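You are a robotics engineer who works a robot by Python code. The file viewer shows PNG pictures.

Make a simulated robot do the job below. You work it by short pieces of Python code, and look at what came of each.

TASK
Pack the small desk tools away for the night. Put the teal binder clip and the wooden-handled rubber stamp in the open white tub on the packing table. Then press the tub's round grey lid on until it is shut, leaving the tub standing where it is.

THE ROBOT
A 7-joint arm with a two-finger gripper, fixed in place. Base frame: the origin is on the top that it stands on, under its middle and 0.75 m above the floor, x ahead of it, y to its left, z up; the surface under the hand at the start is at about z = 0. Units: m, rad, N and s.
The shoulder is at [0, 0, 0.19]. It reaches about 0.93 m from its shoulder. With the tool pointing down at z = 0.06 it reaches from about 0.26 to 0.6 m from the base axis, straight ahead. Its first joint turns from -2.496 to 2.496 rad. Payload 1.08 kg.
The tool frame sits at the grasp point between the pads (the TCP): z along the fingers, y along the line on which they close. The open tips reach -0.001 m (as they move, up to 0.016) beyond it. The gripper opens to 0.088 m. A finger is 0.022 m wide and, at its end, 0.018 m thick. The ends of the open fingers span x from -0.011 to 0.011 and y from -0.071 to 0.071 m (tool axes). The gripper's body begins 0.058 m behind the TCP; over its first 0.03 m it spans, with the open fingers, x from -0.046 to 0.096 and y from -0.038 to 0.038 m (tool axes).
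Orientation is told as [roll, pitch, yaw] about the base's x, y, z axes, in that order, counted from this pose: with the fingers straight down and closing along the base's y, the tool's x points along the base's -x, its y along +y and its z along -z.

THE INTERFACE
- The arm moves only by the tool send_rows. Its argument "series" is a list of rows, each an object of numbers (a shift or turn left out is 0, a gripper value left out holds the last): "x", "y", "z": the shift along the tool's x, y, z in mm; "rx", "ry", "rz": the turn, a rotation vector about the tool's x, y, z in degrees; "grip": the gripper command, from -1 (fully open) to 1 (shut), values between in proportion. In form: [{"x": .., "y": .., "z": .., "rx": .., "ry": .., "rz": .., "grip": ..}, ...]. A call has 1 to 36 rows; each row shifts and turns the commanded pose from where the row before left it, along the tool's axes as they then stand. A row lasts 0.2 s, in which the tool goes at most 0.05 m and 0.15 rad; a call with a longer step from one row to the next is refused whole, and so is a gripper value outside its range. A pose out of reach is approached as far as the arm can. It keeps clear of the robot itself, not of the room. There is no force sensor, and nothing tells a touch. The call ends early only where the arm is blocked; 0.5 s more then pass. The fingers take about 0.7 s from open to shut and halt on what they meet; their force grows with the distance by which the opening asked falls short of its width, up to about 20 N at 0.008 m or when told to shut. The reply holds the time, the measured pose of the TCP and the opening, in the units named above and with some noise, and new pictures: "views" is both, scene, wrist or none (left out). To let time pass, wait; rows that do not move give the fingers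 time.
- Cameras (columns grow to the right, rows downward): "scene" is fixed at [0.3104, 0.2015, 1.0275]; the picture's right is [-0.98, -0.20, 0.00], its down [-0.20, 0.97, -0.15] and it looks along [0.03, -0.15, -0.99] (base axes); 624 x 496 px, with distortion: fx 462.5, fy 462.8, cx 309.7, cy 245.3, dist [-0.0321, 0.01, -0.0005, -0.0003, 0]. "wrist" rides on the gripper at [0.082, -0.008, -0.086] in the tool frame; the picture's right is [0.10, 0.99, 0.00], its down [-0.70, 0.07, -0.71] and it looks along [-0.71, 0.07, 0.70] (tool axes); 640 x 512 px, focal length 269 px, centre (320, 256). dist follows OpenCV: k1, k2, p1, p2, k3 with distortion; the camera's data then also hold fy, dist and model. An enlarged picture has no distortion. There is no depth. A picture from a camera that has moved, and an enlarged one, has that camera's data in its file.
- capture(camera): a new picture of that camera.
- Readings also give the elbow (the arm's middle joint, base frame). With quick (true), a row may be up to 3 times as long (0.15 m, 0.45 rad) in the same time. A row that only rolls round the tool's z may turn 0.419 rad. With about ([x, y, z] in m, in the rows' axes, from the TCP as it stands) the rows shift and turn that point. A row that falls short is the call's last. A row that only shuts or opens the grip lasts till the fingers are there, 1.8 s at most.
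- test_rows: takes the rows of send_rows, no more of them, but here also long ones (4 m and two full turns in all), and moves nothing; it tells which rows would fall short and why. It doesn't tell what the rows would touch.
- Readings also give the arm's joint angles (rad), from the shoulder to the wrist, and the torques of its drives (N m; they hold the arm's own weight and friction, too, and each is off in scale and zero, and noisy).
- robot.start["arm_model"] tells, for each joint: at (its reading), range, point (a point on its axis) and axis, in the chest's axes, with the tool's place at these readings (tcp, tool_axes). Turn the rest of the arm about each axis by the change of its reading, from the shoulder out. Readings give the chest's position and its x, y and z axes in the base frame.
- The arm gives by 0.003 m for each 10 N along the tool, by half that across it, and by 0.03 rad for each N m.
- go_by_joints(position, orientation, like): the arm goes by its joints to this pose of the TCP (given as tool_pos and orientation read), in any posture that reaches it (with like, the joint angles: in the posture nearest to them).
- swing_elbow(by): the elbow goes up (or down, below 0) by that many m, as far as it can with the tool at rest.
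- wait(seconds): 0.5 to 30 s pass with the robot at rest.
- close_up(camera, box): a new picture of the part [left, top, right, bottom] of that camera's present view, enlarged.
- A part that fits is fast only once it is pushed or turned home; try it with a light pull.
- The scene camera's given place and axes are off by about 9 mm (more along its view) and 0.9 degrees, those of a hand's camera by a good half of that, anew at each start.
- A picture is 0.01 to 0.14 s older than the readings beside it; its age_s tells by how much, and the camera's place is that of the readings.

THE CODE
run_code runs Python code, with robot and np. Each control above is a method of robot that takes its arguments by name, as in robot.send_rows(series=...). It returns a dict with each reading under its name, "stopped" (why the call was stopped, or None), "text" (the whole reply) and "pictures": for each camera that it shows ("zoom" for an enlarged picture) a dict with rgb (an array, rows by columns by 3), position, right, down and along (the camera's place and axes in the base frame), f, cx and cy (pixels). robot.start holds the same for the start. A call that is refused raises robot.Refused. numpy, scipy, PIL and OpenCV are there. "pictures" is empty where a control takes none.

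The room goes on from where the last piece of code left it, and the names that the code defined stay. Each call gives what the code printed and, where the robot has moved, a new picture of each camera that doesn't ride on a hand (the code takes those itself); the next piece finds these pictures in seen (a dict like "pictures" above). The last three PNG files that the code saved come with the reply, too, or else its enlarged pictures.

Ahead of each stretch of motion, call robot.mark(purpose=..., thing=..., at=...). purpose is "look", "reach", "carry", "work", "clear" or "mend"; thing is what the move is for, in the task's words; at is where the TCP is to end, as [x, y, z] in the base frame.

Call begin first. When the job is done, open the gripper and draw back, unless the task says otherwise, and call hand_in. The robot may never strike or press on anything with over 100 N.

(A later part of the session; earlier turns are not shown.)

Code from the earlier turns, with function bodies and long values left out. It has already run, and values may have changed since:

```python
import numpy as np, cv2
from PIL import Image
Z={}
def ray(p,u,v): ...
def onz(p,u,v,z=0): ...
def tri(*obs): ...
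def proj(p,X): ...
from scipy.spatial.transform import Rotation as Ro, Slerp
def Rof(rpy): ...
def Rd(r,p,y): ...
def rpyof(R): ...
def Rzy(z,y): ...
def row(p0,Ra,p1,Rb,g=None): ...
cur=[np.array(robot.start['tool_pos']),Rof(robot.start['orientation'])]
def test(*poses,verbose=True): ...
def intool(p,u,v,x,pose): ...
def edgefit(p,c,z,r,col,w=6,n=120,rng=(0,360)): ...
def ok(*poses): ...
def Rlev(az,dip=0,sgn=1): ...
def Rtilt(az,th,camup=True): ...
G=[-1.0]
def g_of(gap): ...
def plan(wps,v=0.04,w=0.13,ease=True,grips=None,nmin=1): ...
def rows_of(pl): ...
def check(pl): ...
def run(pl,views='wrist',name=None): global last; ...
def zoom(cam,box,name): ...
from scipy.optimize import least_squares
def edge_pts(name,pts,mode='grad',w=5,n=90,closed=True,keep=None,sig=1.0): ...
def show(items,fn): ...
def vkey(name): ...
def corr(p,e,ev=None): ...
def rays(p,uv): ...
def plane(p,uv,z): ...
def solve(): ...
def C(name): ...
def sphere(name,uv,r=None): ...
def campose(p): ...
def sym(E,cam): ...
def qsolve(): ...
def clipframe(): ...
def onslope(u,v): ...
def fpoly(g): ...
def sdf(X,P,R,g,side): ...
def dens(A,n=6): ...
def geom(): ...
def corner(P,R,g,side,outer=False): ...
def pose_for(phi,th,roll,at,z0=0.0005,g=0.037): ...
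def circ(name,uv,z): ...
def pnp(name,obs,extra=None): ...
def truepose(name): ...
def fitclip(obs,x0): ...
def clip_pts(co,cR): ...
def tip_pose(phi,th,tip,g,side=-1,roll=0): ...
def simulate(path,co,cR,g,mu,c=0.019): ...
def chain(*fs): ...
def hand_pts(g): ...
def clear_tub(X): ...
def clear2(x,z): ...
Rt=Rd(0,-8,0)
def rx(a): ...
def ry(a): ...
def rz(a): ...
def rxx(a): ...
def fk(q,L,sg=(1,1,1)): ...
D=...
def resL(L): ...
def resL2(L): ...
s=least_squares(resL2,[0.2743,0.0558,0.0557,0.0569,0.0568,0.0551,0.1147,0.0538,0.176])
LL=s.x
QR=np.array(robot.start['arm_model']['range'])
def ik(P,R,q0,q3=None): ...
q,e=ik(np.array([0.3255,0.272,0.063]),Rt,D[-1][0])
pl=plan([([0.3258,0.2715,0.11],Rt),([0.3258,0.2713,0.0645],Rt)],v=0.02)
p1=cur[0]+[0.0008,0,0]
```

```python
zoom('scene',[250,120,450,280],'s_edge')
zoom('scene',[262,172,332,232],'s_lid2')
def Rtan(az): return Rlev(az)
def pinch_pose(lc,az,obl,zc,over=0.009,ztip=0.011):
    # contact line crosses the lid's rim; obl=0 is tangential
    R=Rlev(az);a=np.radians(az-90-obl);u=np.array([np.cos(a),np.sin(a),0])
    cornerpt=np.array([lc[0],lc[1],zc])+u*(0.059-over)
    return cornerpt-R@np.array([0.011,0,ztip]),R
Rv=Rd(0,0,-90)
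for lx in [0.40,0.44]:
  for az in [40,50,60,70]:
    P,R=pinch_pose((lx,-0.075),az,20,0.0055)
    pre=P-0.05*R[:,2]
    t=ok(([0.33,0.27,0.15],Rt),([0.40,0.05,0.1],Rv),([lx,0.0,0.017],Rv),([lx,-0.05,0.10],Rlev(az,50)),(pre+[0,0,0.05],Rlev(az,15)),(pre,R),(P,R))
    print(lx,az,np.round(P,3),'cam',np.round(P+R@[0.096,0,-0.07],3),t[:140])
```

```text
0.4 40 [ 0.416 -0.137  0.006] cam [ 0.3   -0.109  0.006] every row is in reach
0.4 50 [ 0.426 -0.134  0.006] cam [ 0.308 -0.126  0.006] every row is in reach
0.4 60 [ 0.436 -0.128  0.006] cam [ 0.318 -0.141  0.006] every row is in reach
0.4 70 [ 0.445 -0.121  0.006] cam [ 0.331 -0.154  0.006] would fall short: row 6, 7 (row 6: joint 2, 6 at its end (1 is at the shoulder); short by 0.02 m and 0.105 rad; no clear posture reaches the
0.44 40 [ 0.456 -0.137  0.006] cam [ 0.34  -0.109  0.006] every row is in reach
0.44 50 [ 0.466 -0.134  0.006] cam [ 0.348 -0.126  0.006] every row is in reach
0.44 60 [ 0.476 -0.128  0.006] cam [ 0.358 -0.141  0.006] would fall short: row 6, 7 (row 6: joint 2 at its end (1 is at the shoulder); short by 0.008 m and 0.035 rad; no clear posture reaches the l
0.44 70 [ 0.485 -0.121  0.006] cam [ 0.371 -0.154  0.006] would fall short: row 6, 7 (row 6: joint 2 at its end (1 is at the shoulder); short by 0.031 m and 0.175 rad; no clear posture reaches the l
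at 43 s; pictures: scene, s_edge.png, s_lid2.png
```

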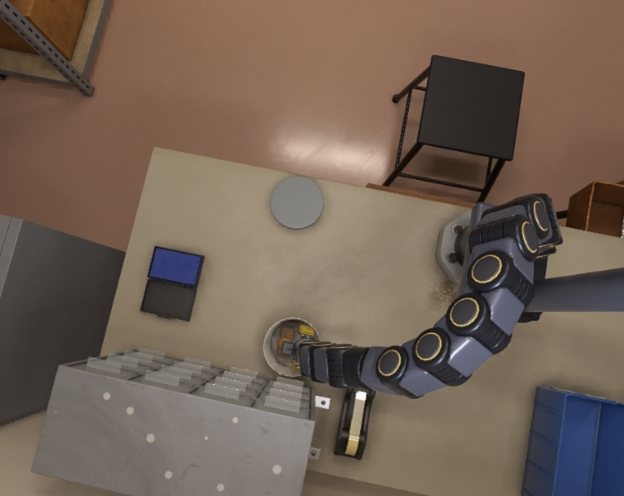

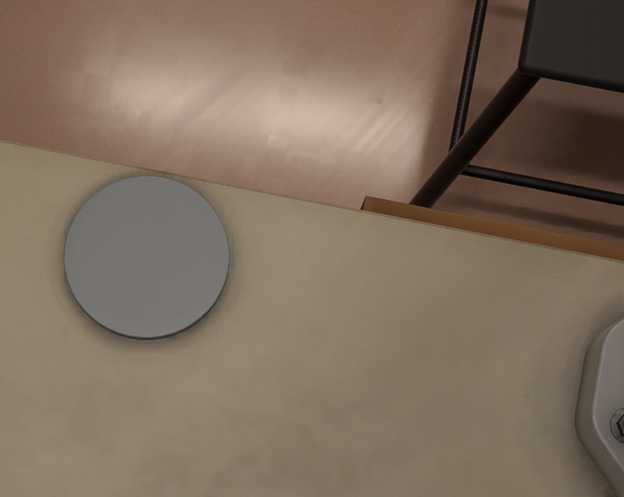

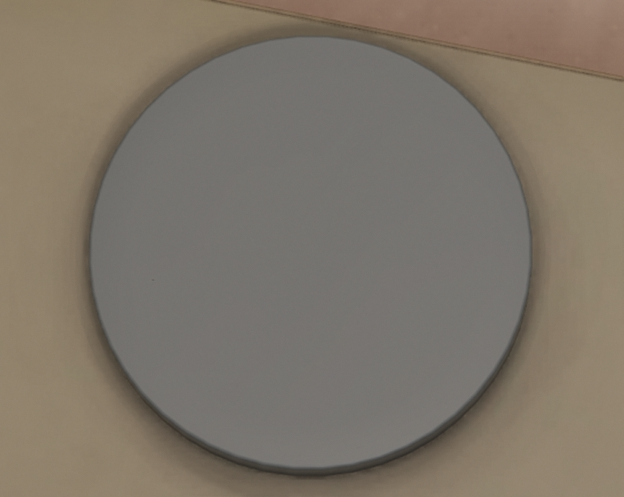

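```python
pl=plan([([0.3265,0.2715,0.135],Rt),([0.36,0.20,0.155],Rd(0,-3,-25)),([0.398,0.085,0.075],Rd(0,0,-80)),([0.4005,0.046,0.021],Rv)],v=0.035,w=0.14)
check(pl);print([np.round(p,3).tolist() for p,R,g in pl])
robot.mark(purpose='reach',thing='round grey lid',at=[0.4005,0.046,0.02])
r=run(pl,name='w21')
print(campose(Z['w21'])[0])
zoom('scene',[243,305,343,385],'s_tub5');
```

```text
17 rows: every row is in reach
[[0.327, 0.271, 0.076], [0.327, 0.271, 0.099], [0.327, 0.271, 0.132], [0.331, 0.262, 0.144], [0.343, 0.238, 0.151], [0.356, 0.211, 0.155], [0.364, 0.191, 0.154], [0.37, 0.174, 0.15], [0.377, 0.159, 0.143], [0.383, 0.144, 0.132], [0.388, 0.129, 0.119], [0.393, 0.115, 0.105], [0.396, 0.099, 0.089], [0.398, 0.081, 0.071], [0.4, 0.061, 0.044], [0.4, 0.051, 0.028], [0.4, 0.046, 0.021]]
stopped: None t 46.9 pos [0.4035 0.0439 0.0211] err mm [ 3.  -2.1  0.1] rot err deg [-0.11  0.23 -0.01] gap 0.0466
  q [0.211, 0.326, -0.403, 0.414, 0.904, 0.18, 1.243] tau [-0.56, -5.75, 1.0, -0.53, -0.02, -0.06, 0.03]
[0.4021 0.0457 0.0209]
at 47 s; pictures: scene, w21.png, s_tub5.png
```

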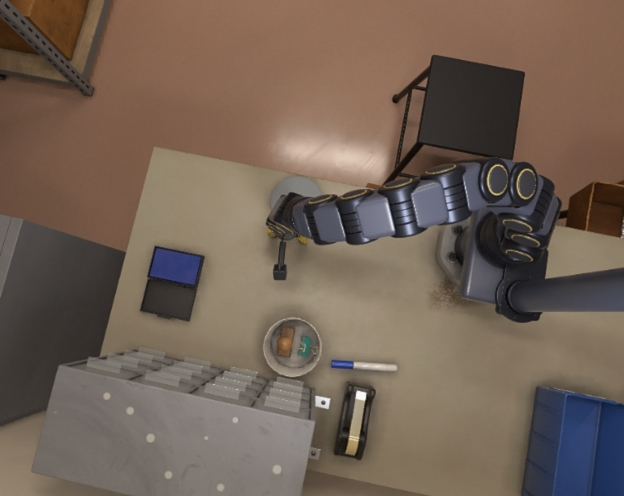

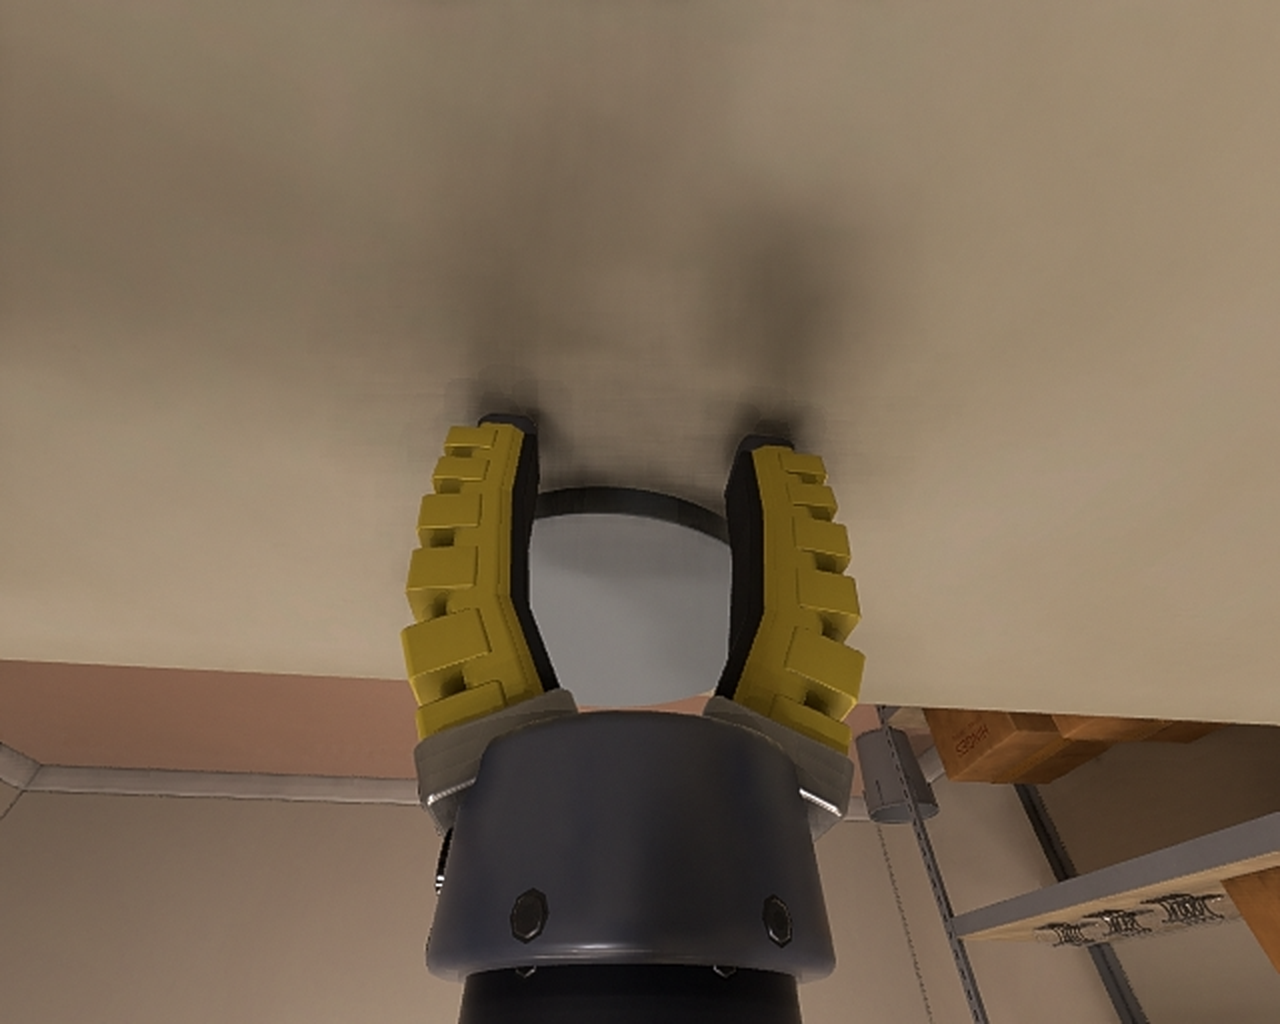

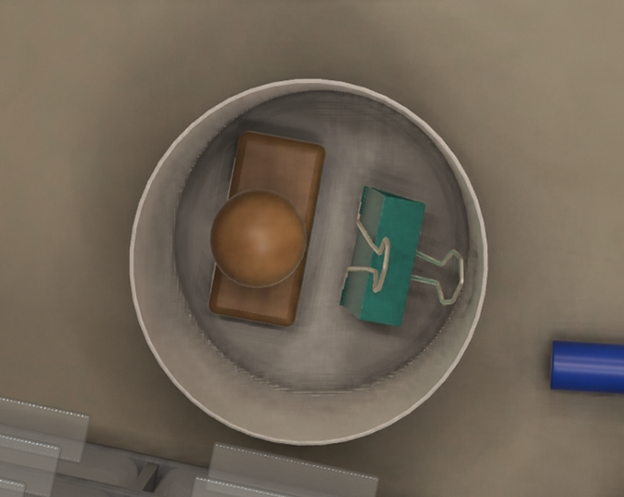

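```python
c=C('w21');b=plane(c,[(305,243)],-0.0004)[0][0];o,d=ray(c,305,256.5);print('lid side foot',b,'top',o+d*(b[1]-o[1])/d[1])
tubc=circ('s_tub5',edge_pts('s_tub5',[(132,262),(486,260),(310,81),(309,442),(184,134),(435,134),(435,389),(184,389)],'bright',w=5),0.1013)[0][:2];print(tubc)
tg=np.array([0.4002,-0.0035,0.0195])
robot.mark(purpose='work',thing='round grey lid',at=[float(x) for x in tg])
pl=plan([([0.4002,0.037,0.0197],Rv),(tg,Rv)],v=0.009)
r=run(pl,name='w22')
print(campose(Z['w22'])[0])
zoom('scene',[255,150,345,222],'s_lid3');
```

```text
lid side foot [ 0.3963  0.0287 -0.0004] top [0.3968 0.0287 0.0105]
[0.3419 0.2722]
stopped: None t 48.9 pos [ 0.4    -0.003   0.0182] err mm [-0.2  0.5 -1.3] rot err deg [-0.11  0.34  0.1 ] gap 0.0466
  q [0.297, 0.326, -0.379, 0.426, 0.916, 0.168, 1.086] tau [0.17, -5.72, 0.54, -0.78, -0.07, 0.01, 0.02]
[ 0.3993 -0.0027  0.0196]
at 49 s; pictures: scene, w22.png, s_lid3.png
```

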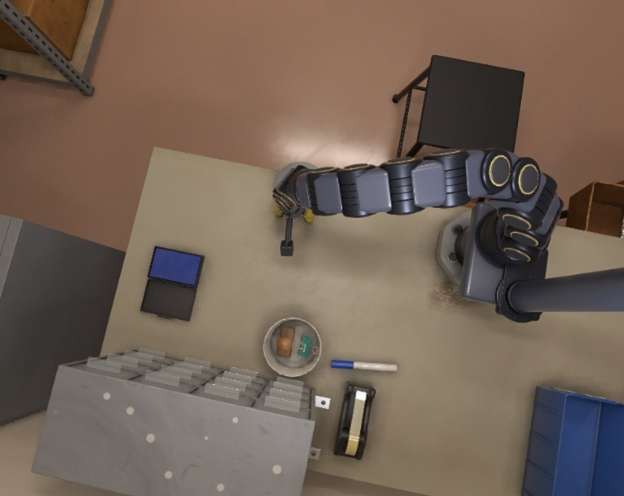

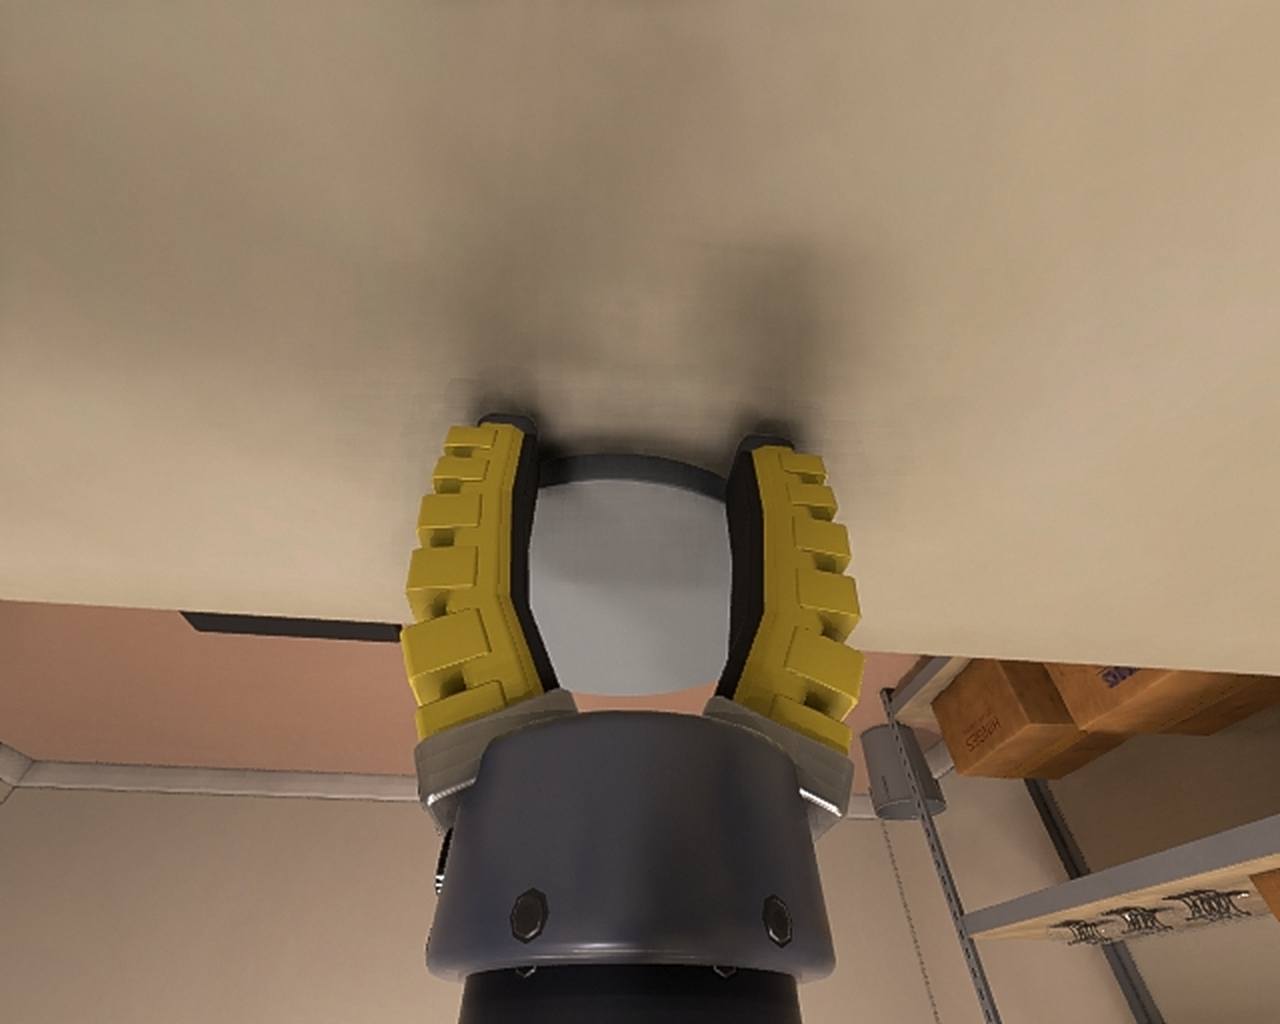

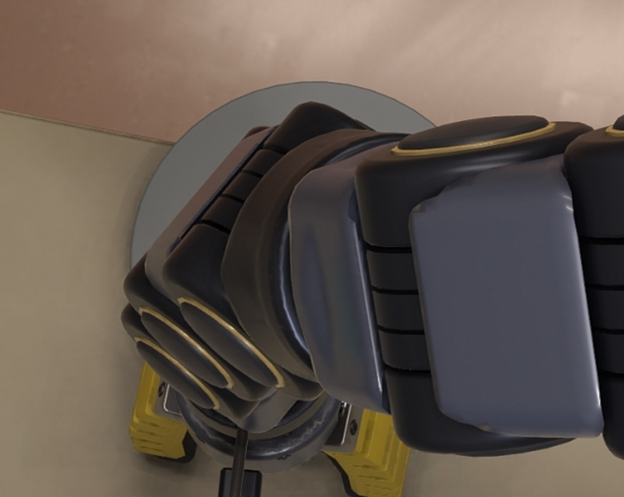

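```python
def circr(name,uv,z,r):
    X,_=plane(C(name),uv,z)
    s=least_squares(lambda x:np.linalg.norm(X[:,:2]-x,axis=1)-r,[0.4,-0.068] if X[:,1].mean()<0.1 else tubc,loss='soft_l1',f_scale=0.0003);return s.x,s.fun.std()
e=edge_pts('s_lid3',[(132,250),(145,190),(185,130),(240,95),(310,81),(380,95),(435,133),(494,260),(312,440)],w=5,n=160,keep=lambda u,v:v<255 and u<430)
print(circr('s_lid3',e,0.0111,0.0588))
print(circr('w22',np.array([(545,486),(580,480),(610,479),(650,481),(690,489),(720,499),(630,695),(590,693),(680,692)])/2,0.0108,0.0588))
lc=circr('s_lid3',e,0.0111,0.0588)[0]
Pp,Rp=pinch_pose(lc,52,20,0.0052);print(Pp)
pre=Pp-0.045*Rp[:,2]
qn=np.array(last['joint angles'])
def table_clear(pts):
    X=dens(pts[3:-1],4);X=np.vstack([X,np.linspace(pts[-2],pts[-2]+(pts[-1]-pts[-2])*0.35,3)])
    return np.hypot(np.maximum(-0.0957-X[:,1],0),np.maximum(X[:,2],0)).min()
for q3 in [-0.6,-0.4,-0.2,0,0.2,0.4,0.6]:
    for seed in [np.array([0.6,0.55,q3,0.35,1.5,0.5,0]),np.array([0.6,0.55,q3,0.35,-1.5,-0.5,3])]:
        q,e_=ik(Pp,Rp,seed,q3)
        if e_<0.05: pts=fk(q,LL)[0];print(np.round(q,2),'clear',round(table_clear(pts),3),np.round(pts[[8,9,11]],2).tolist())
```

```text
(array([ 0.4001, -0.0657]), np.float64(0.00016211175451715448))
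(array([ 0.4002, -0.0644]), np.float64(0.0006302944208255898))
[ 0.4285 -0.1235  0.0052]
[ 1.18  0.63 -0.2   0.23  1.4   0.5  -1.2 ] clear 0.119 [[0.22, -0.29, 0.18], [0.25, -0.31, 0.07], [0.32, -0.26, 0.01]]
[ 1.18  0.63 -0.2   0.23 -1.74 -0.5   1.94] clear 0.119 [[0.22, -0.29, 0.18], [0.25, -0.31, 0.07], [0.32, -0.26, 0.01]]
[ 0.87  0.61  0.    0.25  1.38  0.54 -1.27] clear 0.119 [[0.24, -0.28, 0.18], [0.26, -0.31, 0.08], [0.32, -0.26, 0.01]]
[ 0.87  0.61  0.    0.25 -1.77 -0.54  1.87] clear 0.119 [[0.24, -0.28, 0.18], [0.26, -0.31, 0.08], [0.32, -0.26, 0.01]]
[ 0.57  0.61  0.2   0.25  1.33  0.59 -1.27] clear 0.119 [[0.25, -0.26, 0.19], [0.26, -0.3, 0.08], [0.32, -0.26, 0.01]]
[ 0.57  0.61  0.2   0.25 -1.81 -0.59  1.87] clear 0.119 [[0.25, -0.26, 0.19], [0.26, -0.3, 0.08], [0.32, -0.26, 0.01]]
[ 0.23  0.65  0.4   0.21  1.38  0.65 -1.19] clear 0.119 [[0.25, -0.23, 0.18], [0.26, -0.29, 0.08], [0.32, -0.26, 0.01]]
[ 0.23  0.65  0.4   0.21 -1.76 -0.65  1.96] clear 0.119 [[0.25, -0.23, 0.18], [0.26, -0.29, 0.08], [0.32, -0.26, 0.01]]
at 49 s; pictures: none, as the robot has not moved
```

```python
Pp,Rp=pinch_pose(lc,52,23,0.0052)
pre=Pp-0.04*Rp[:,2]
def full_hand(g):
    t=np.linspace(0,2*np.pi,16)
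    cam=np.array([[x,y,z] for x,z in [(0.115,-0.097),(0.093,-0.075),(0.071,-0.097),(0.093,-0.119)] for y in (-0.024,0.008)])
    return np.vstack([hand_pts(g),cam]+[np.c_[0.042*np.cos(t),0.042*np.sin(t),np.full(16,z)] for z in (-0.10,-0.17)])
def clear_table(P,R,g,lid=None):
    X=full_hand(g)@R.T+P
    d=np.hypot(np.maximum(-0.0957-X[:,1],0),np.maximum(X[:,2],0)).min()
    dl=np.hypot(np.maximum(np.linalg.norm(X[:,:2]-lc,axis=1)-0.059,0),np.maximum(np.abs(X[:,2]-0.0055)-0.0055,0)).min()
    return round(d*1000,1),round(dl*1000,1)
pl=plan([([0.400,0.0,0.045],Rv),([0.402,-0.07,0.085],Rlev(72,52)),([0.402,-0.15,0.045],Rlev(55,13)),(pre,Rp)],v=0.03,w=0.135,grips=[(0.3,G[0]),(0.31,g_of(0.040))])
pl=[(p,R,(g_of(0.040) if i>=6 else None)) for i,(p,R,g) in enumerate(pl)]
check(pl);print([clear_table(p,R,0.046) for p,R,g in pl],clear_table(Pp,Rp,0.04))
```

```text
21 rows: every row is in reach
[(np.float64(15.1), np.float64(4.1)), (np.float64(31.5), np.float64(20.7)), (np.float64(37.0), np.float64(26.0)), (np.float64(41.4), np.float64(30.4)), (np.float64(45.0), np.float64(34.0)), (np.float64(47.7), np.float64(36.7)), (np.float64(49.7), np.float64(38.7)), (np.float64(51.1), np.float64(40.1)), (np.float64(51.9), np.float64(40.9)), (np.float64(52.3), np.float64(41.3)), (np.float64(52.2), np.float64(41.2)), (np.float64(51.9), np.float64(40.9)), (np.float64(49.9), np.float64(38.9)), (np.float64(44.8), np.float64(33.5)), (np.float64(40.5), np.float64(25.2)), (np.float64(40.1), np.float64(16.8)), (np.float64(42.4), np.float64(12.1)), (np.float64(43.6), np.float64(13.3)), (np.float64(42.5), np.float64(13.5)), (np.float64(42.7), np.float64(18.1)), (np.float64(42.5), np.float64(22.0))] (np.float64(10.9), np.float64(13.6))
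at 49 s; pictures: scene
```

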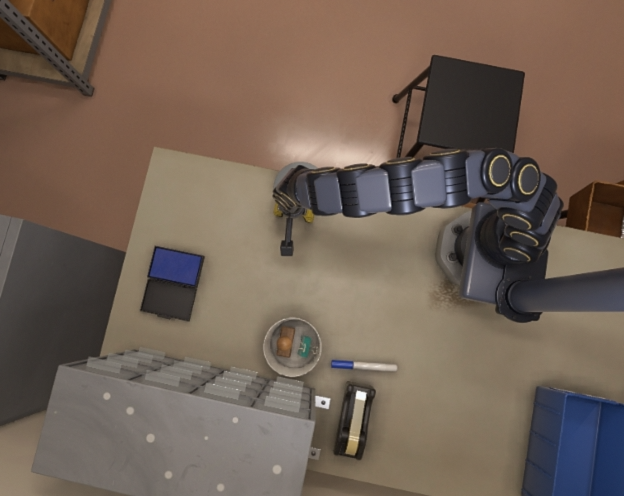

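```python
pl=plan([([0.400,0.002,0.045],Rv),([0.401,-0.075,0.085],Rlev(72,52)),([0.398,-0.162,0.043],Rlev(55,13)),(pre,Rp)],v=0.03,w=0.135)
pl=[(p,R,(g_of(0.040) if i>=6 else None)) for i,(p,R,g) in enumerate(pl)]
check(pl);print([float(clear_table(p,R,0.046)[1]) for p,R,g in pl])
robot.mark(purpose='reach',thing='round grey lid',at=[float(x) for x in Pp])
r=run(pl,name='w23')
print(campose(Z['w23'])[0]-pre)
zoom('scene',[250,135,350,215],'s_lid4');
```

```text
21 rows: every row is in reach
[4.0, 20.7, 26.0, 30.4, 33.9, 36.7, 38.7, 40.1, 40.9, 41.3, 41.2, 40.9, 38.9, 33.2, 25.5, 21.9, 25.4, 25.1, 20.1, 19.9, 22.0]
stopped: None t 53.6 pos [ 0.402  -0.1553  0.0054] err mm [0.4 1.1 0.2] rot err deg [ 0.35 -0.13  0.18] gap 0.0423
  q [0.473, 0.635, 0.314, 0.211, 1.269, 0.639, -1.21] tau [-0.67, -5.3, 0.03, -0.75, 0.32, 0.47, 0.01]
[ 0.0026  0.0007 -0.0008]
at 54 s; pictures: scene, w23.png, s_lid4.png
```

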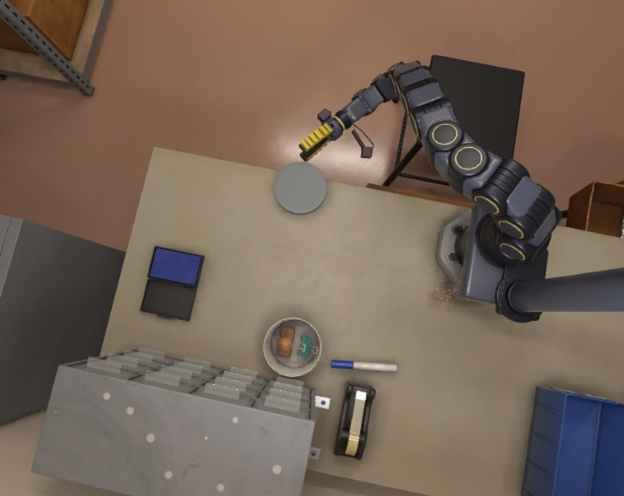

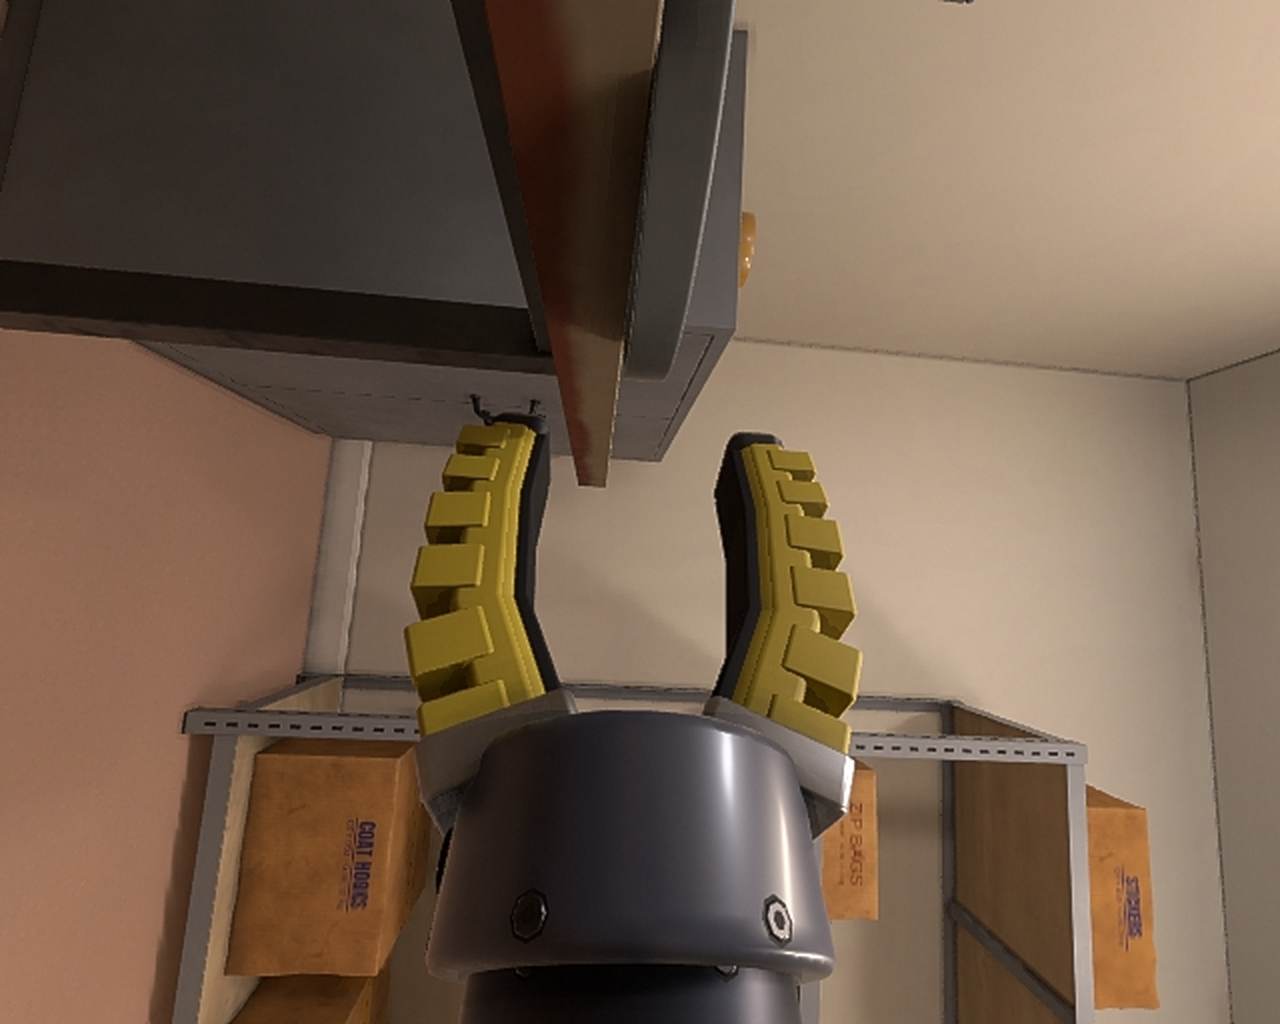

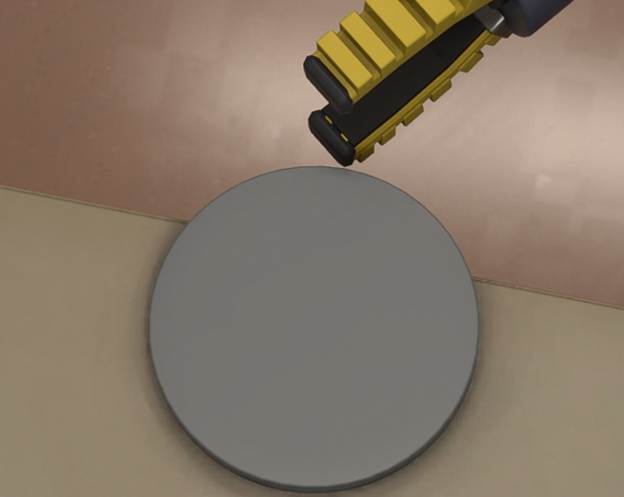

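```python
zoom('wrist',[260,0,400,250],'w23_lid')
lc=circr('s_lid4',edge_pts('s_lid4',[(150,325),(478,325),(314,166),(314,485),(198,212),(430,212),(430,438),(198,438)],w=4,keep=lambda u,v:v<350),0.0111,0.0588)[0];print(lc)
def overlay(name,curves,fn,scale=1):
    im=cv2.resize(Z[name]['rgb'],None,fx=scale,fy=scale,interpolation=cv2.INTER_CUBIC).copy();c=C(name)
    for X,col in curves:
        X=X[(X-c['position'])@c['along']>0.01]
        for q in proj(c,X): 
            if np.abs(q).max()<5000: cv2.circle(im,(int(round(q[0]*scale-0.5)),int(round(q[1]*scale-0.5))),1,col,-1)
    Image.fromarray(im).save(fn)
def ring(c,r,z,n=120):
    t=np.linspace(0,2*np.pi,n);return np.c_[c[0]+r*np.cos(t),c[1]+r*np.sin(t),np.full(n,z)]
P,R=campose(Z['w23'])
tipl=np.array([[x,s*0.0265,0.0145] for x in np.linspace(-0.011,0.011,6) for s in (-1,1)])@R.T+P
overlay('w23_lid',[(ring(lc,0.0588,0.0108),(255,0,0)),(ring(lc,0.0588,-0.0004),(0,255,0)),(np.c_[np.linspace(0.3,0.75,80),np.full(80,-0.0957),np.full(80,-0.0004)],(0,0,255))],'ov1.png',2)
overlay('s_lid4',[(ring(lc,0.0588,0.0111),(255,0,0)),(tipl,(0,255,0))],'ov2.png',2)
```

```text
[ 0.4001 -0.0658]
at 54 s; pictures: w23_lid.png, ov1.png, ov2.png
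```

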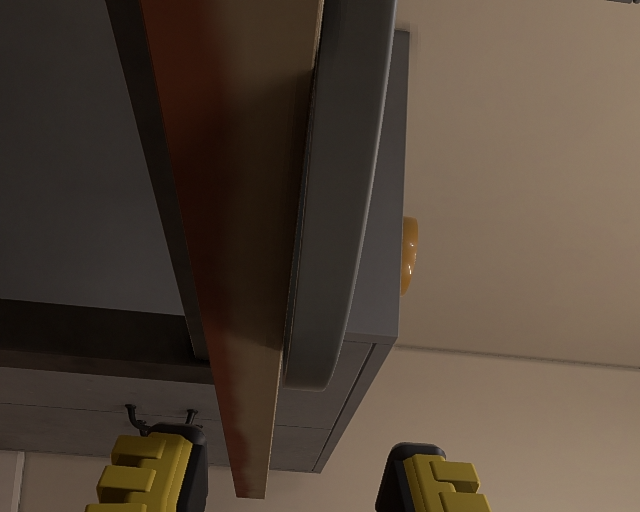

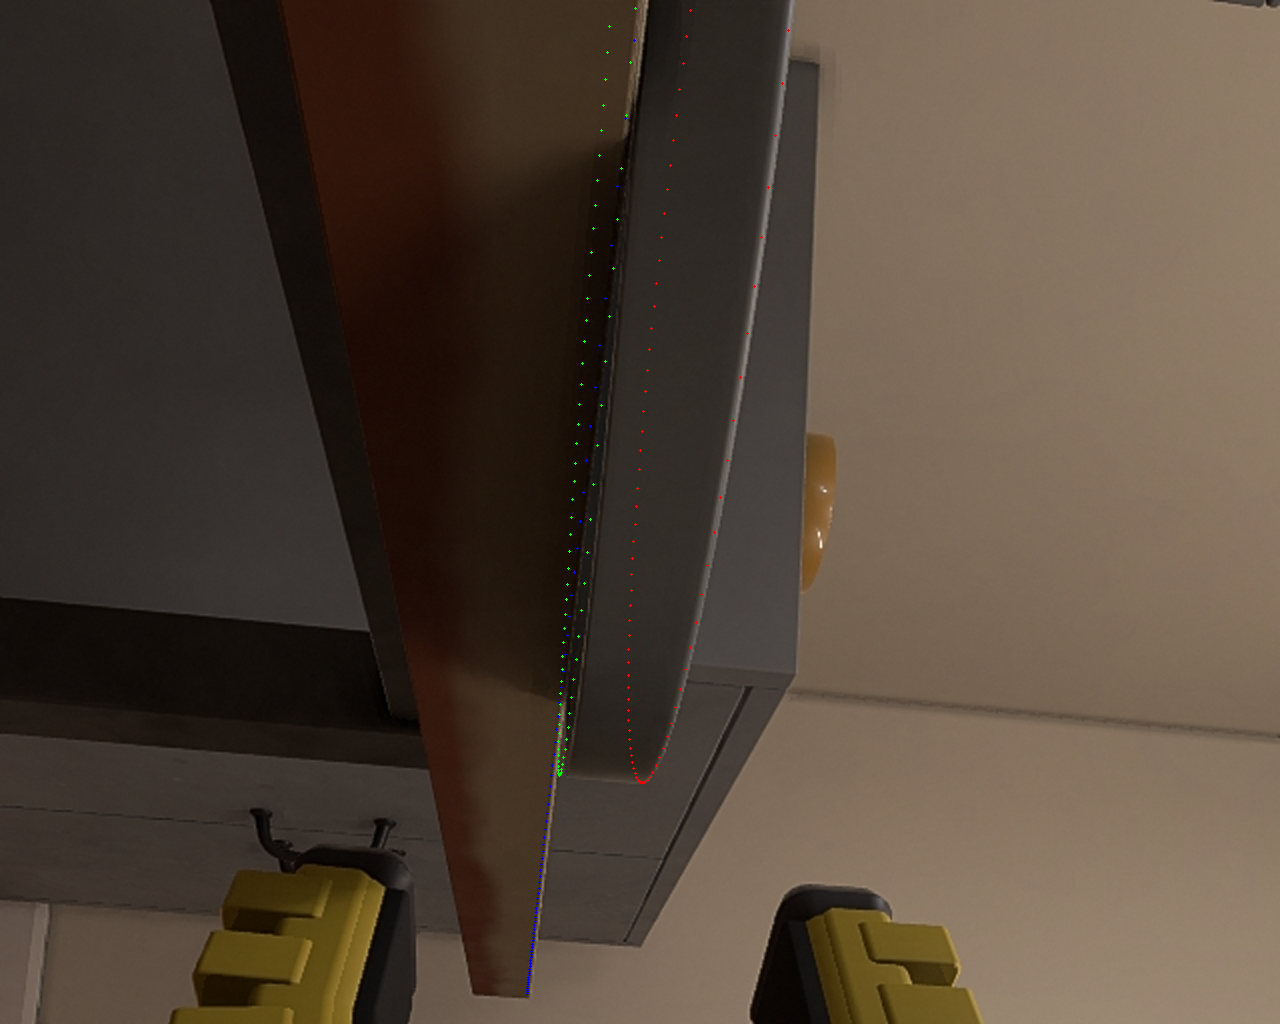

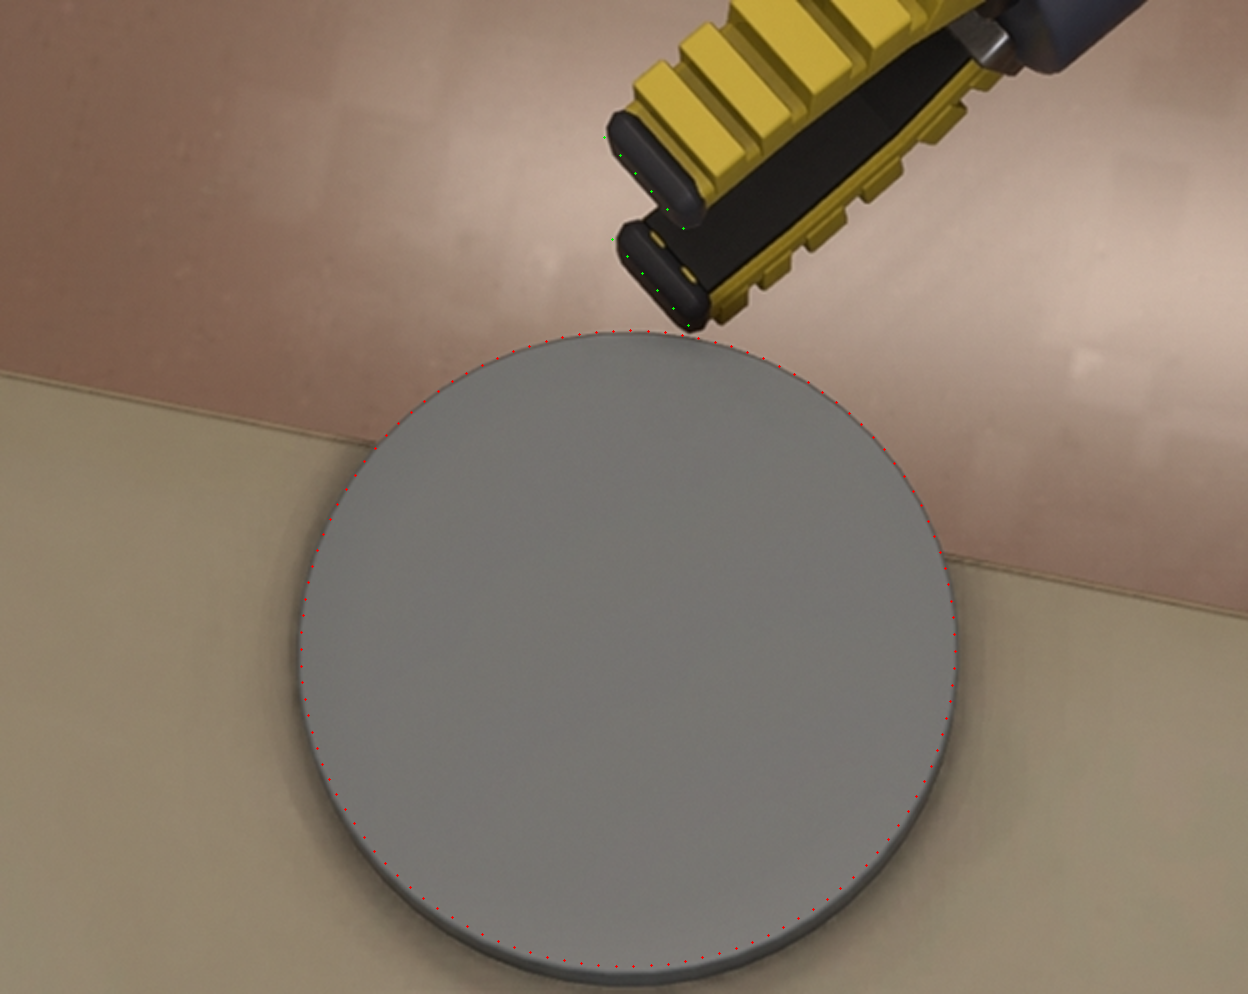

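```python
po=campose(Z['w4'])
print([np.round(1000*intool(C('w4_stamp'),*q,0.009,po),1) for q in [(283,180),(355,185),(265,152),(215,139),(375,160),(420,156)]])
Pp,Rp=pinch_pose(lc,52,23,0.0056,over=0.0095,ztip=0.0085);print(Pp,clear_table(Pp,Rp,0.037))
tg=Pp+np.array([-0.0012,-0.0006,0.0004])
pl=plan([(tg,Rp)],v=0.012)
pl=[(p,R,(g_of(0.028) if i>=len(pl)-3 else None)) for i,(p,R,g) in enumerate(pl)]
check(pl)
r=run(pl,name='w24')
print(campose(Z['w24'])[0]-Pp)
zoom('scene',[255,140,345,212],'s_lid5');
zoom('wrist',[250,165,390,277],'w24_tip');
```

```text
[array([ 9. , -5.6,  6.9]), array([9. , 5. , 7.1]), array([ 9. , -8.5, 13.4]), array([  9. , -16.3,  15.6]), array([ 9. ,  8.3, 13.7]), array([ 9. , 15.4, 15.7])]
[ 0.4275 -0.1226  0.0056] (np.float64(8.7), np.float64(11.9))
6 rows: every row is in reach
stopped: None t 55.0 pos [ 0.4255 -0.1237  0.0068] err mm [-0.8 -0.5  0.8] rot err deg [ 0.06 -0.12  0.13] gap 0.0301
  q [0.648, 0.606, 0.154, 0.257, 1.319, 0.576, -1.29] tau [-0.15, -5.97, -0.14, -0.64, 0.26, 0.41, 0.01]
[-0.0025  0.0015  0.0006]
at 55 s; pictures: scene, w24.png, s_lid5.png, w24_tip.png
```

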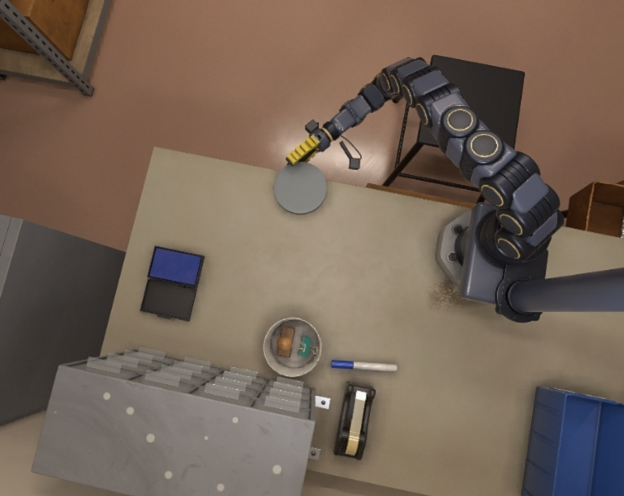

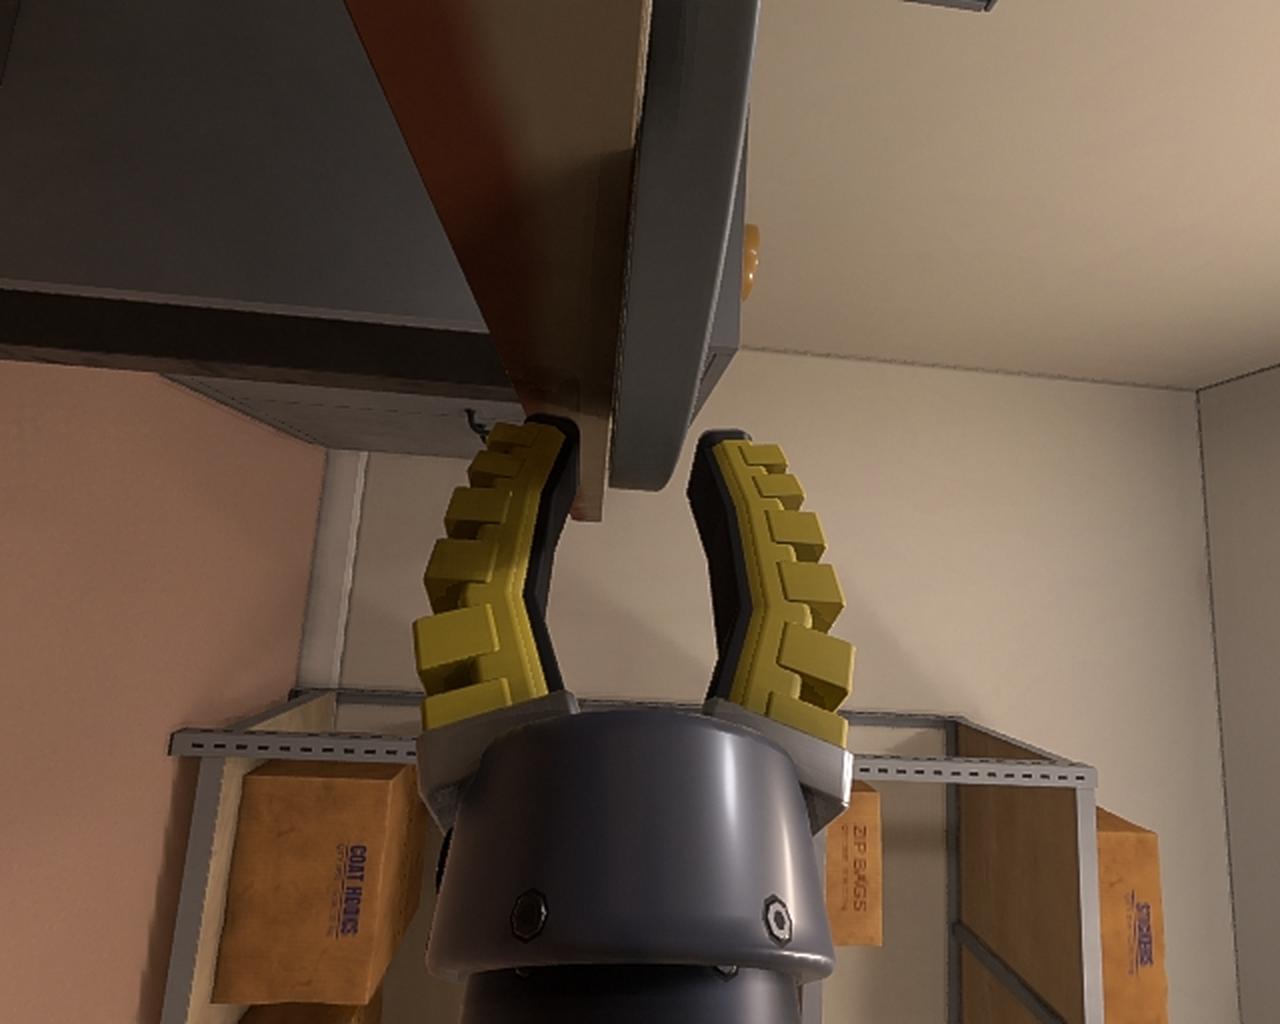

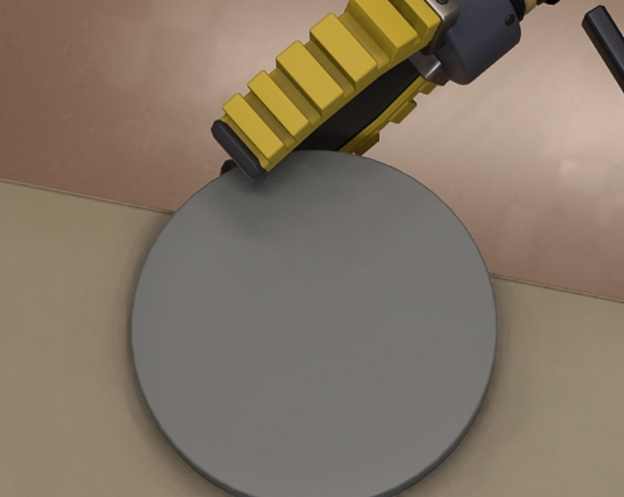

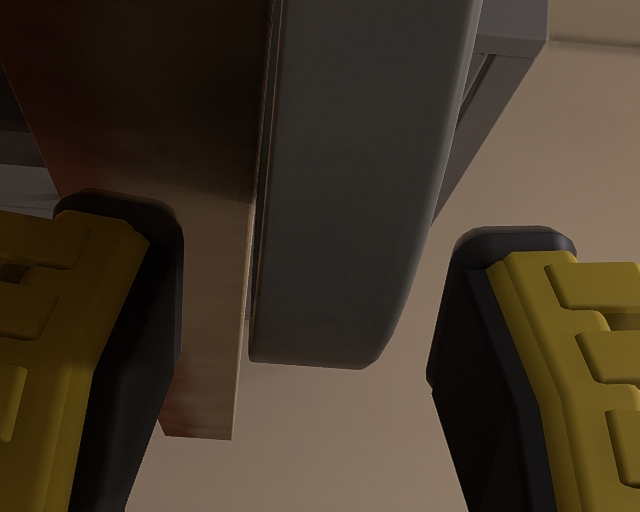

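```python
p1=cur[0]+[0,0,-0.0003]
r=run([(p1,Rp,g_of(0.021)),(p1,Rp,g_of(0.015)),(p1,Rp,g_of(0.008)),(p1,Rp,None)],name='w25')
zoom('scene',[255,140,345,230],'s_lid6');
```

```text
stopped: None t 56.6 pos [ 0.425  -0.1216  0.0049] err mm [-1.3  1.6 -0.8] rot err deg [ 0.06 -0.12  0.13] gap 0.0105
  q [0.646, 0.607, 0.154, 0.255, 1.321, 0.576, -1.288] tau [0.04, -5.91, -0.48, -0.48, 0.29, 0.48, 0.06]
at 57 s; pictures: scene, w25.png, s_lid6.png
```

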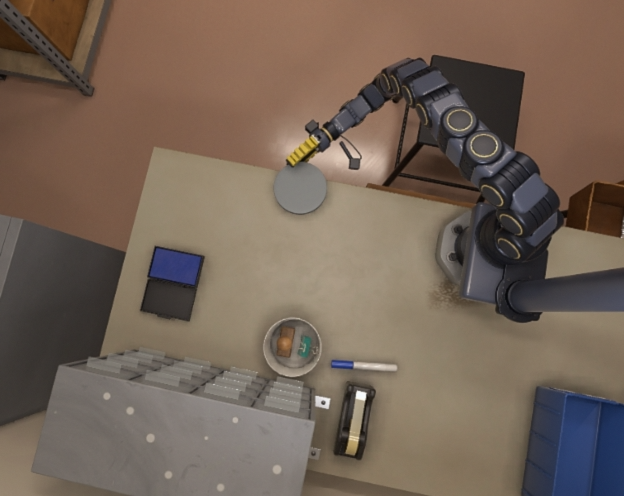

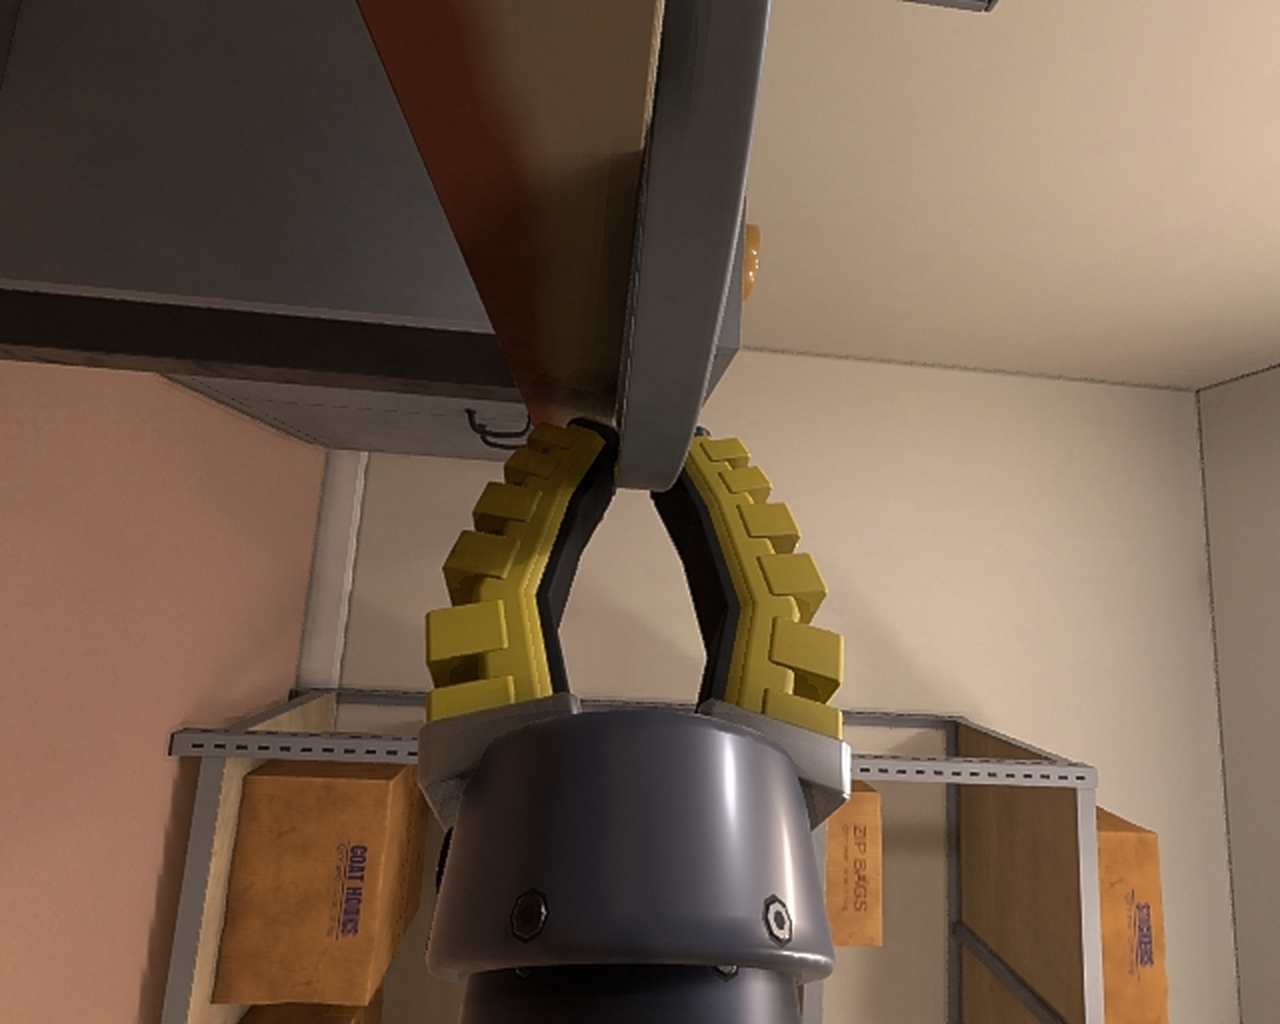

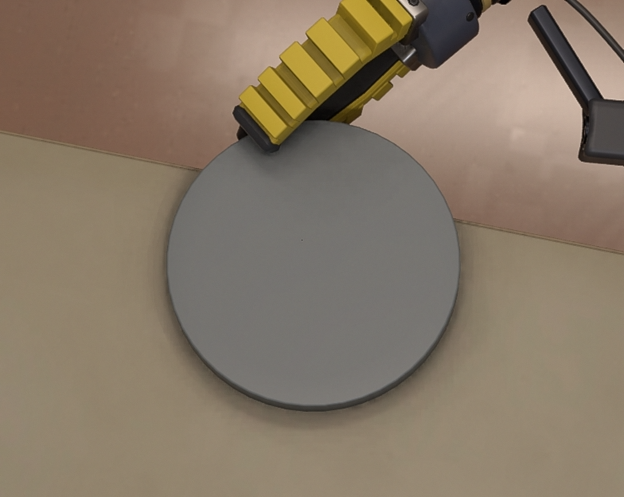

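```python
robot.mark(purpose='carry',thing='round grey lid',at=[0.41,0.24,0.11])
r=run([(p1,Rp,g_of(0.003)),(p1,Rp,None),(p1+[0,0,0.002],Rp,None),(p1+[0,0,0.007],Rp,None),(p1+[0,0,0.015],Rp,None)],name='w26')
zoom('scene',[255,140,345,230],'s_lid7');
```

```text
stopped: None t 58.3 pos [ 0.4254 -0.1209  0.0217] err mm [-0.9  2.3  1. ] rot err deg [ 0.06 -0.12  0.13] gap 0.0068
  q [0.646, 0.588, 0.159, 0.272, 1.302, 0.571, -1.302] tau [-0.1, -6.23, -0.24, -0.62, 0.15, 0.61, -0.03]
at 58 s; pictures: scene, w26.png, s_lid7.png
```

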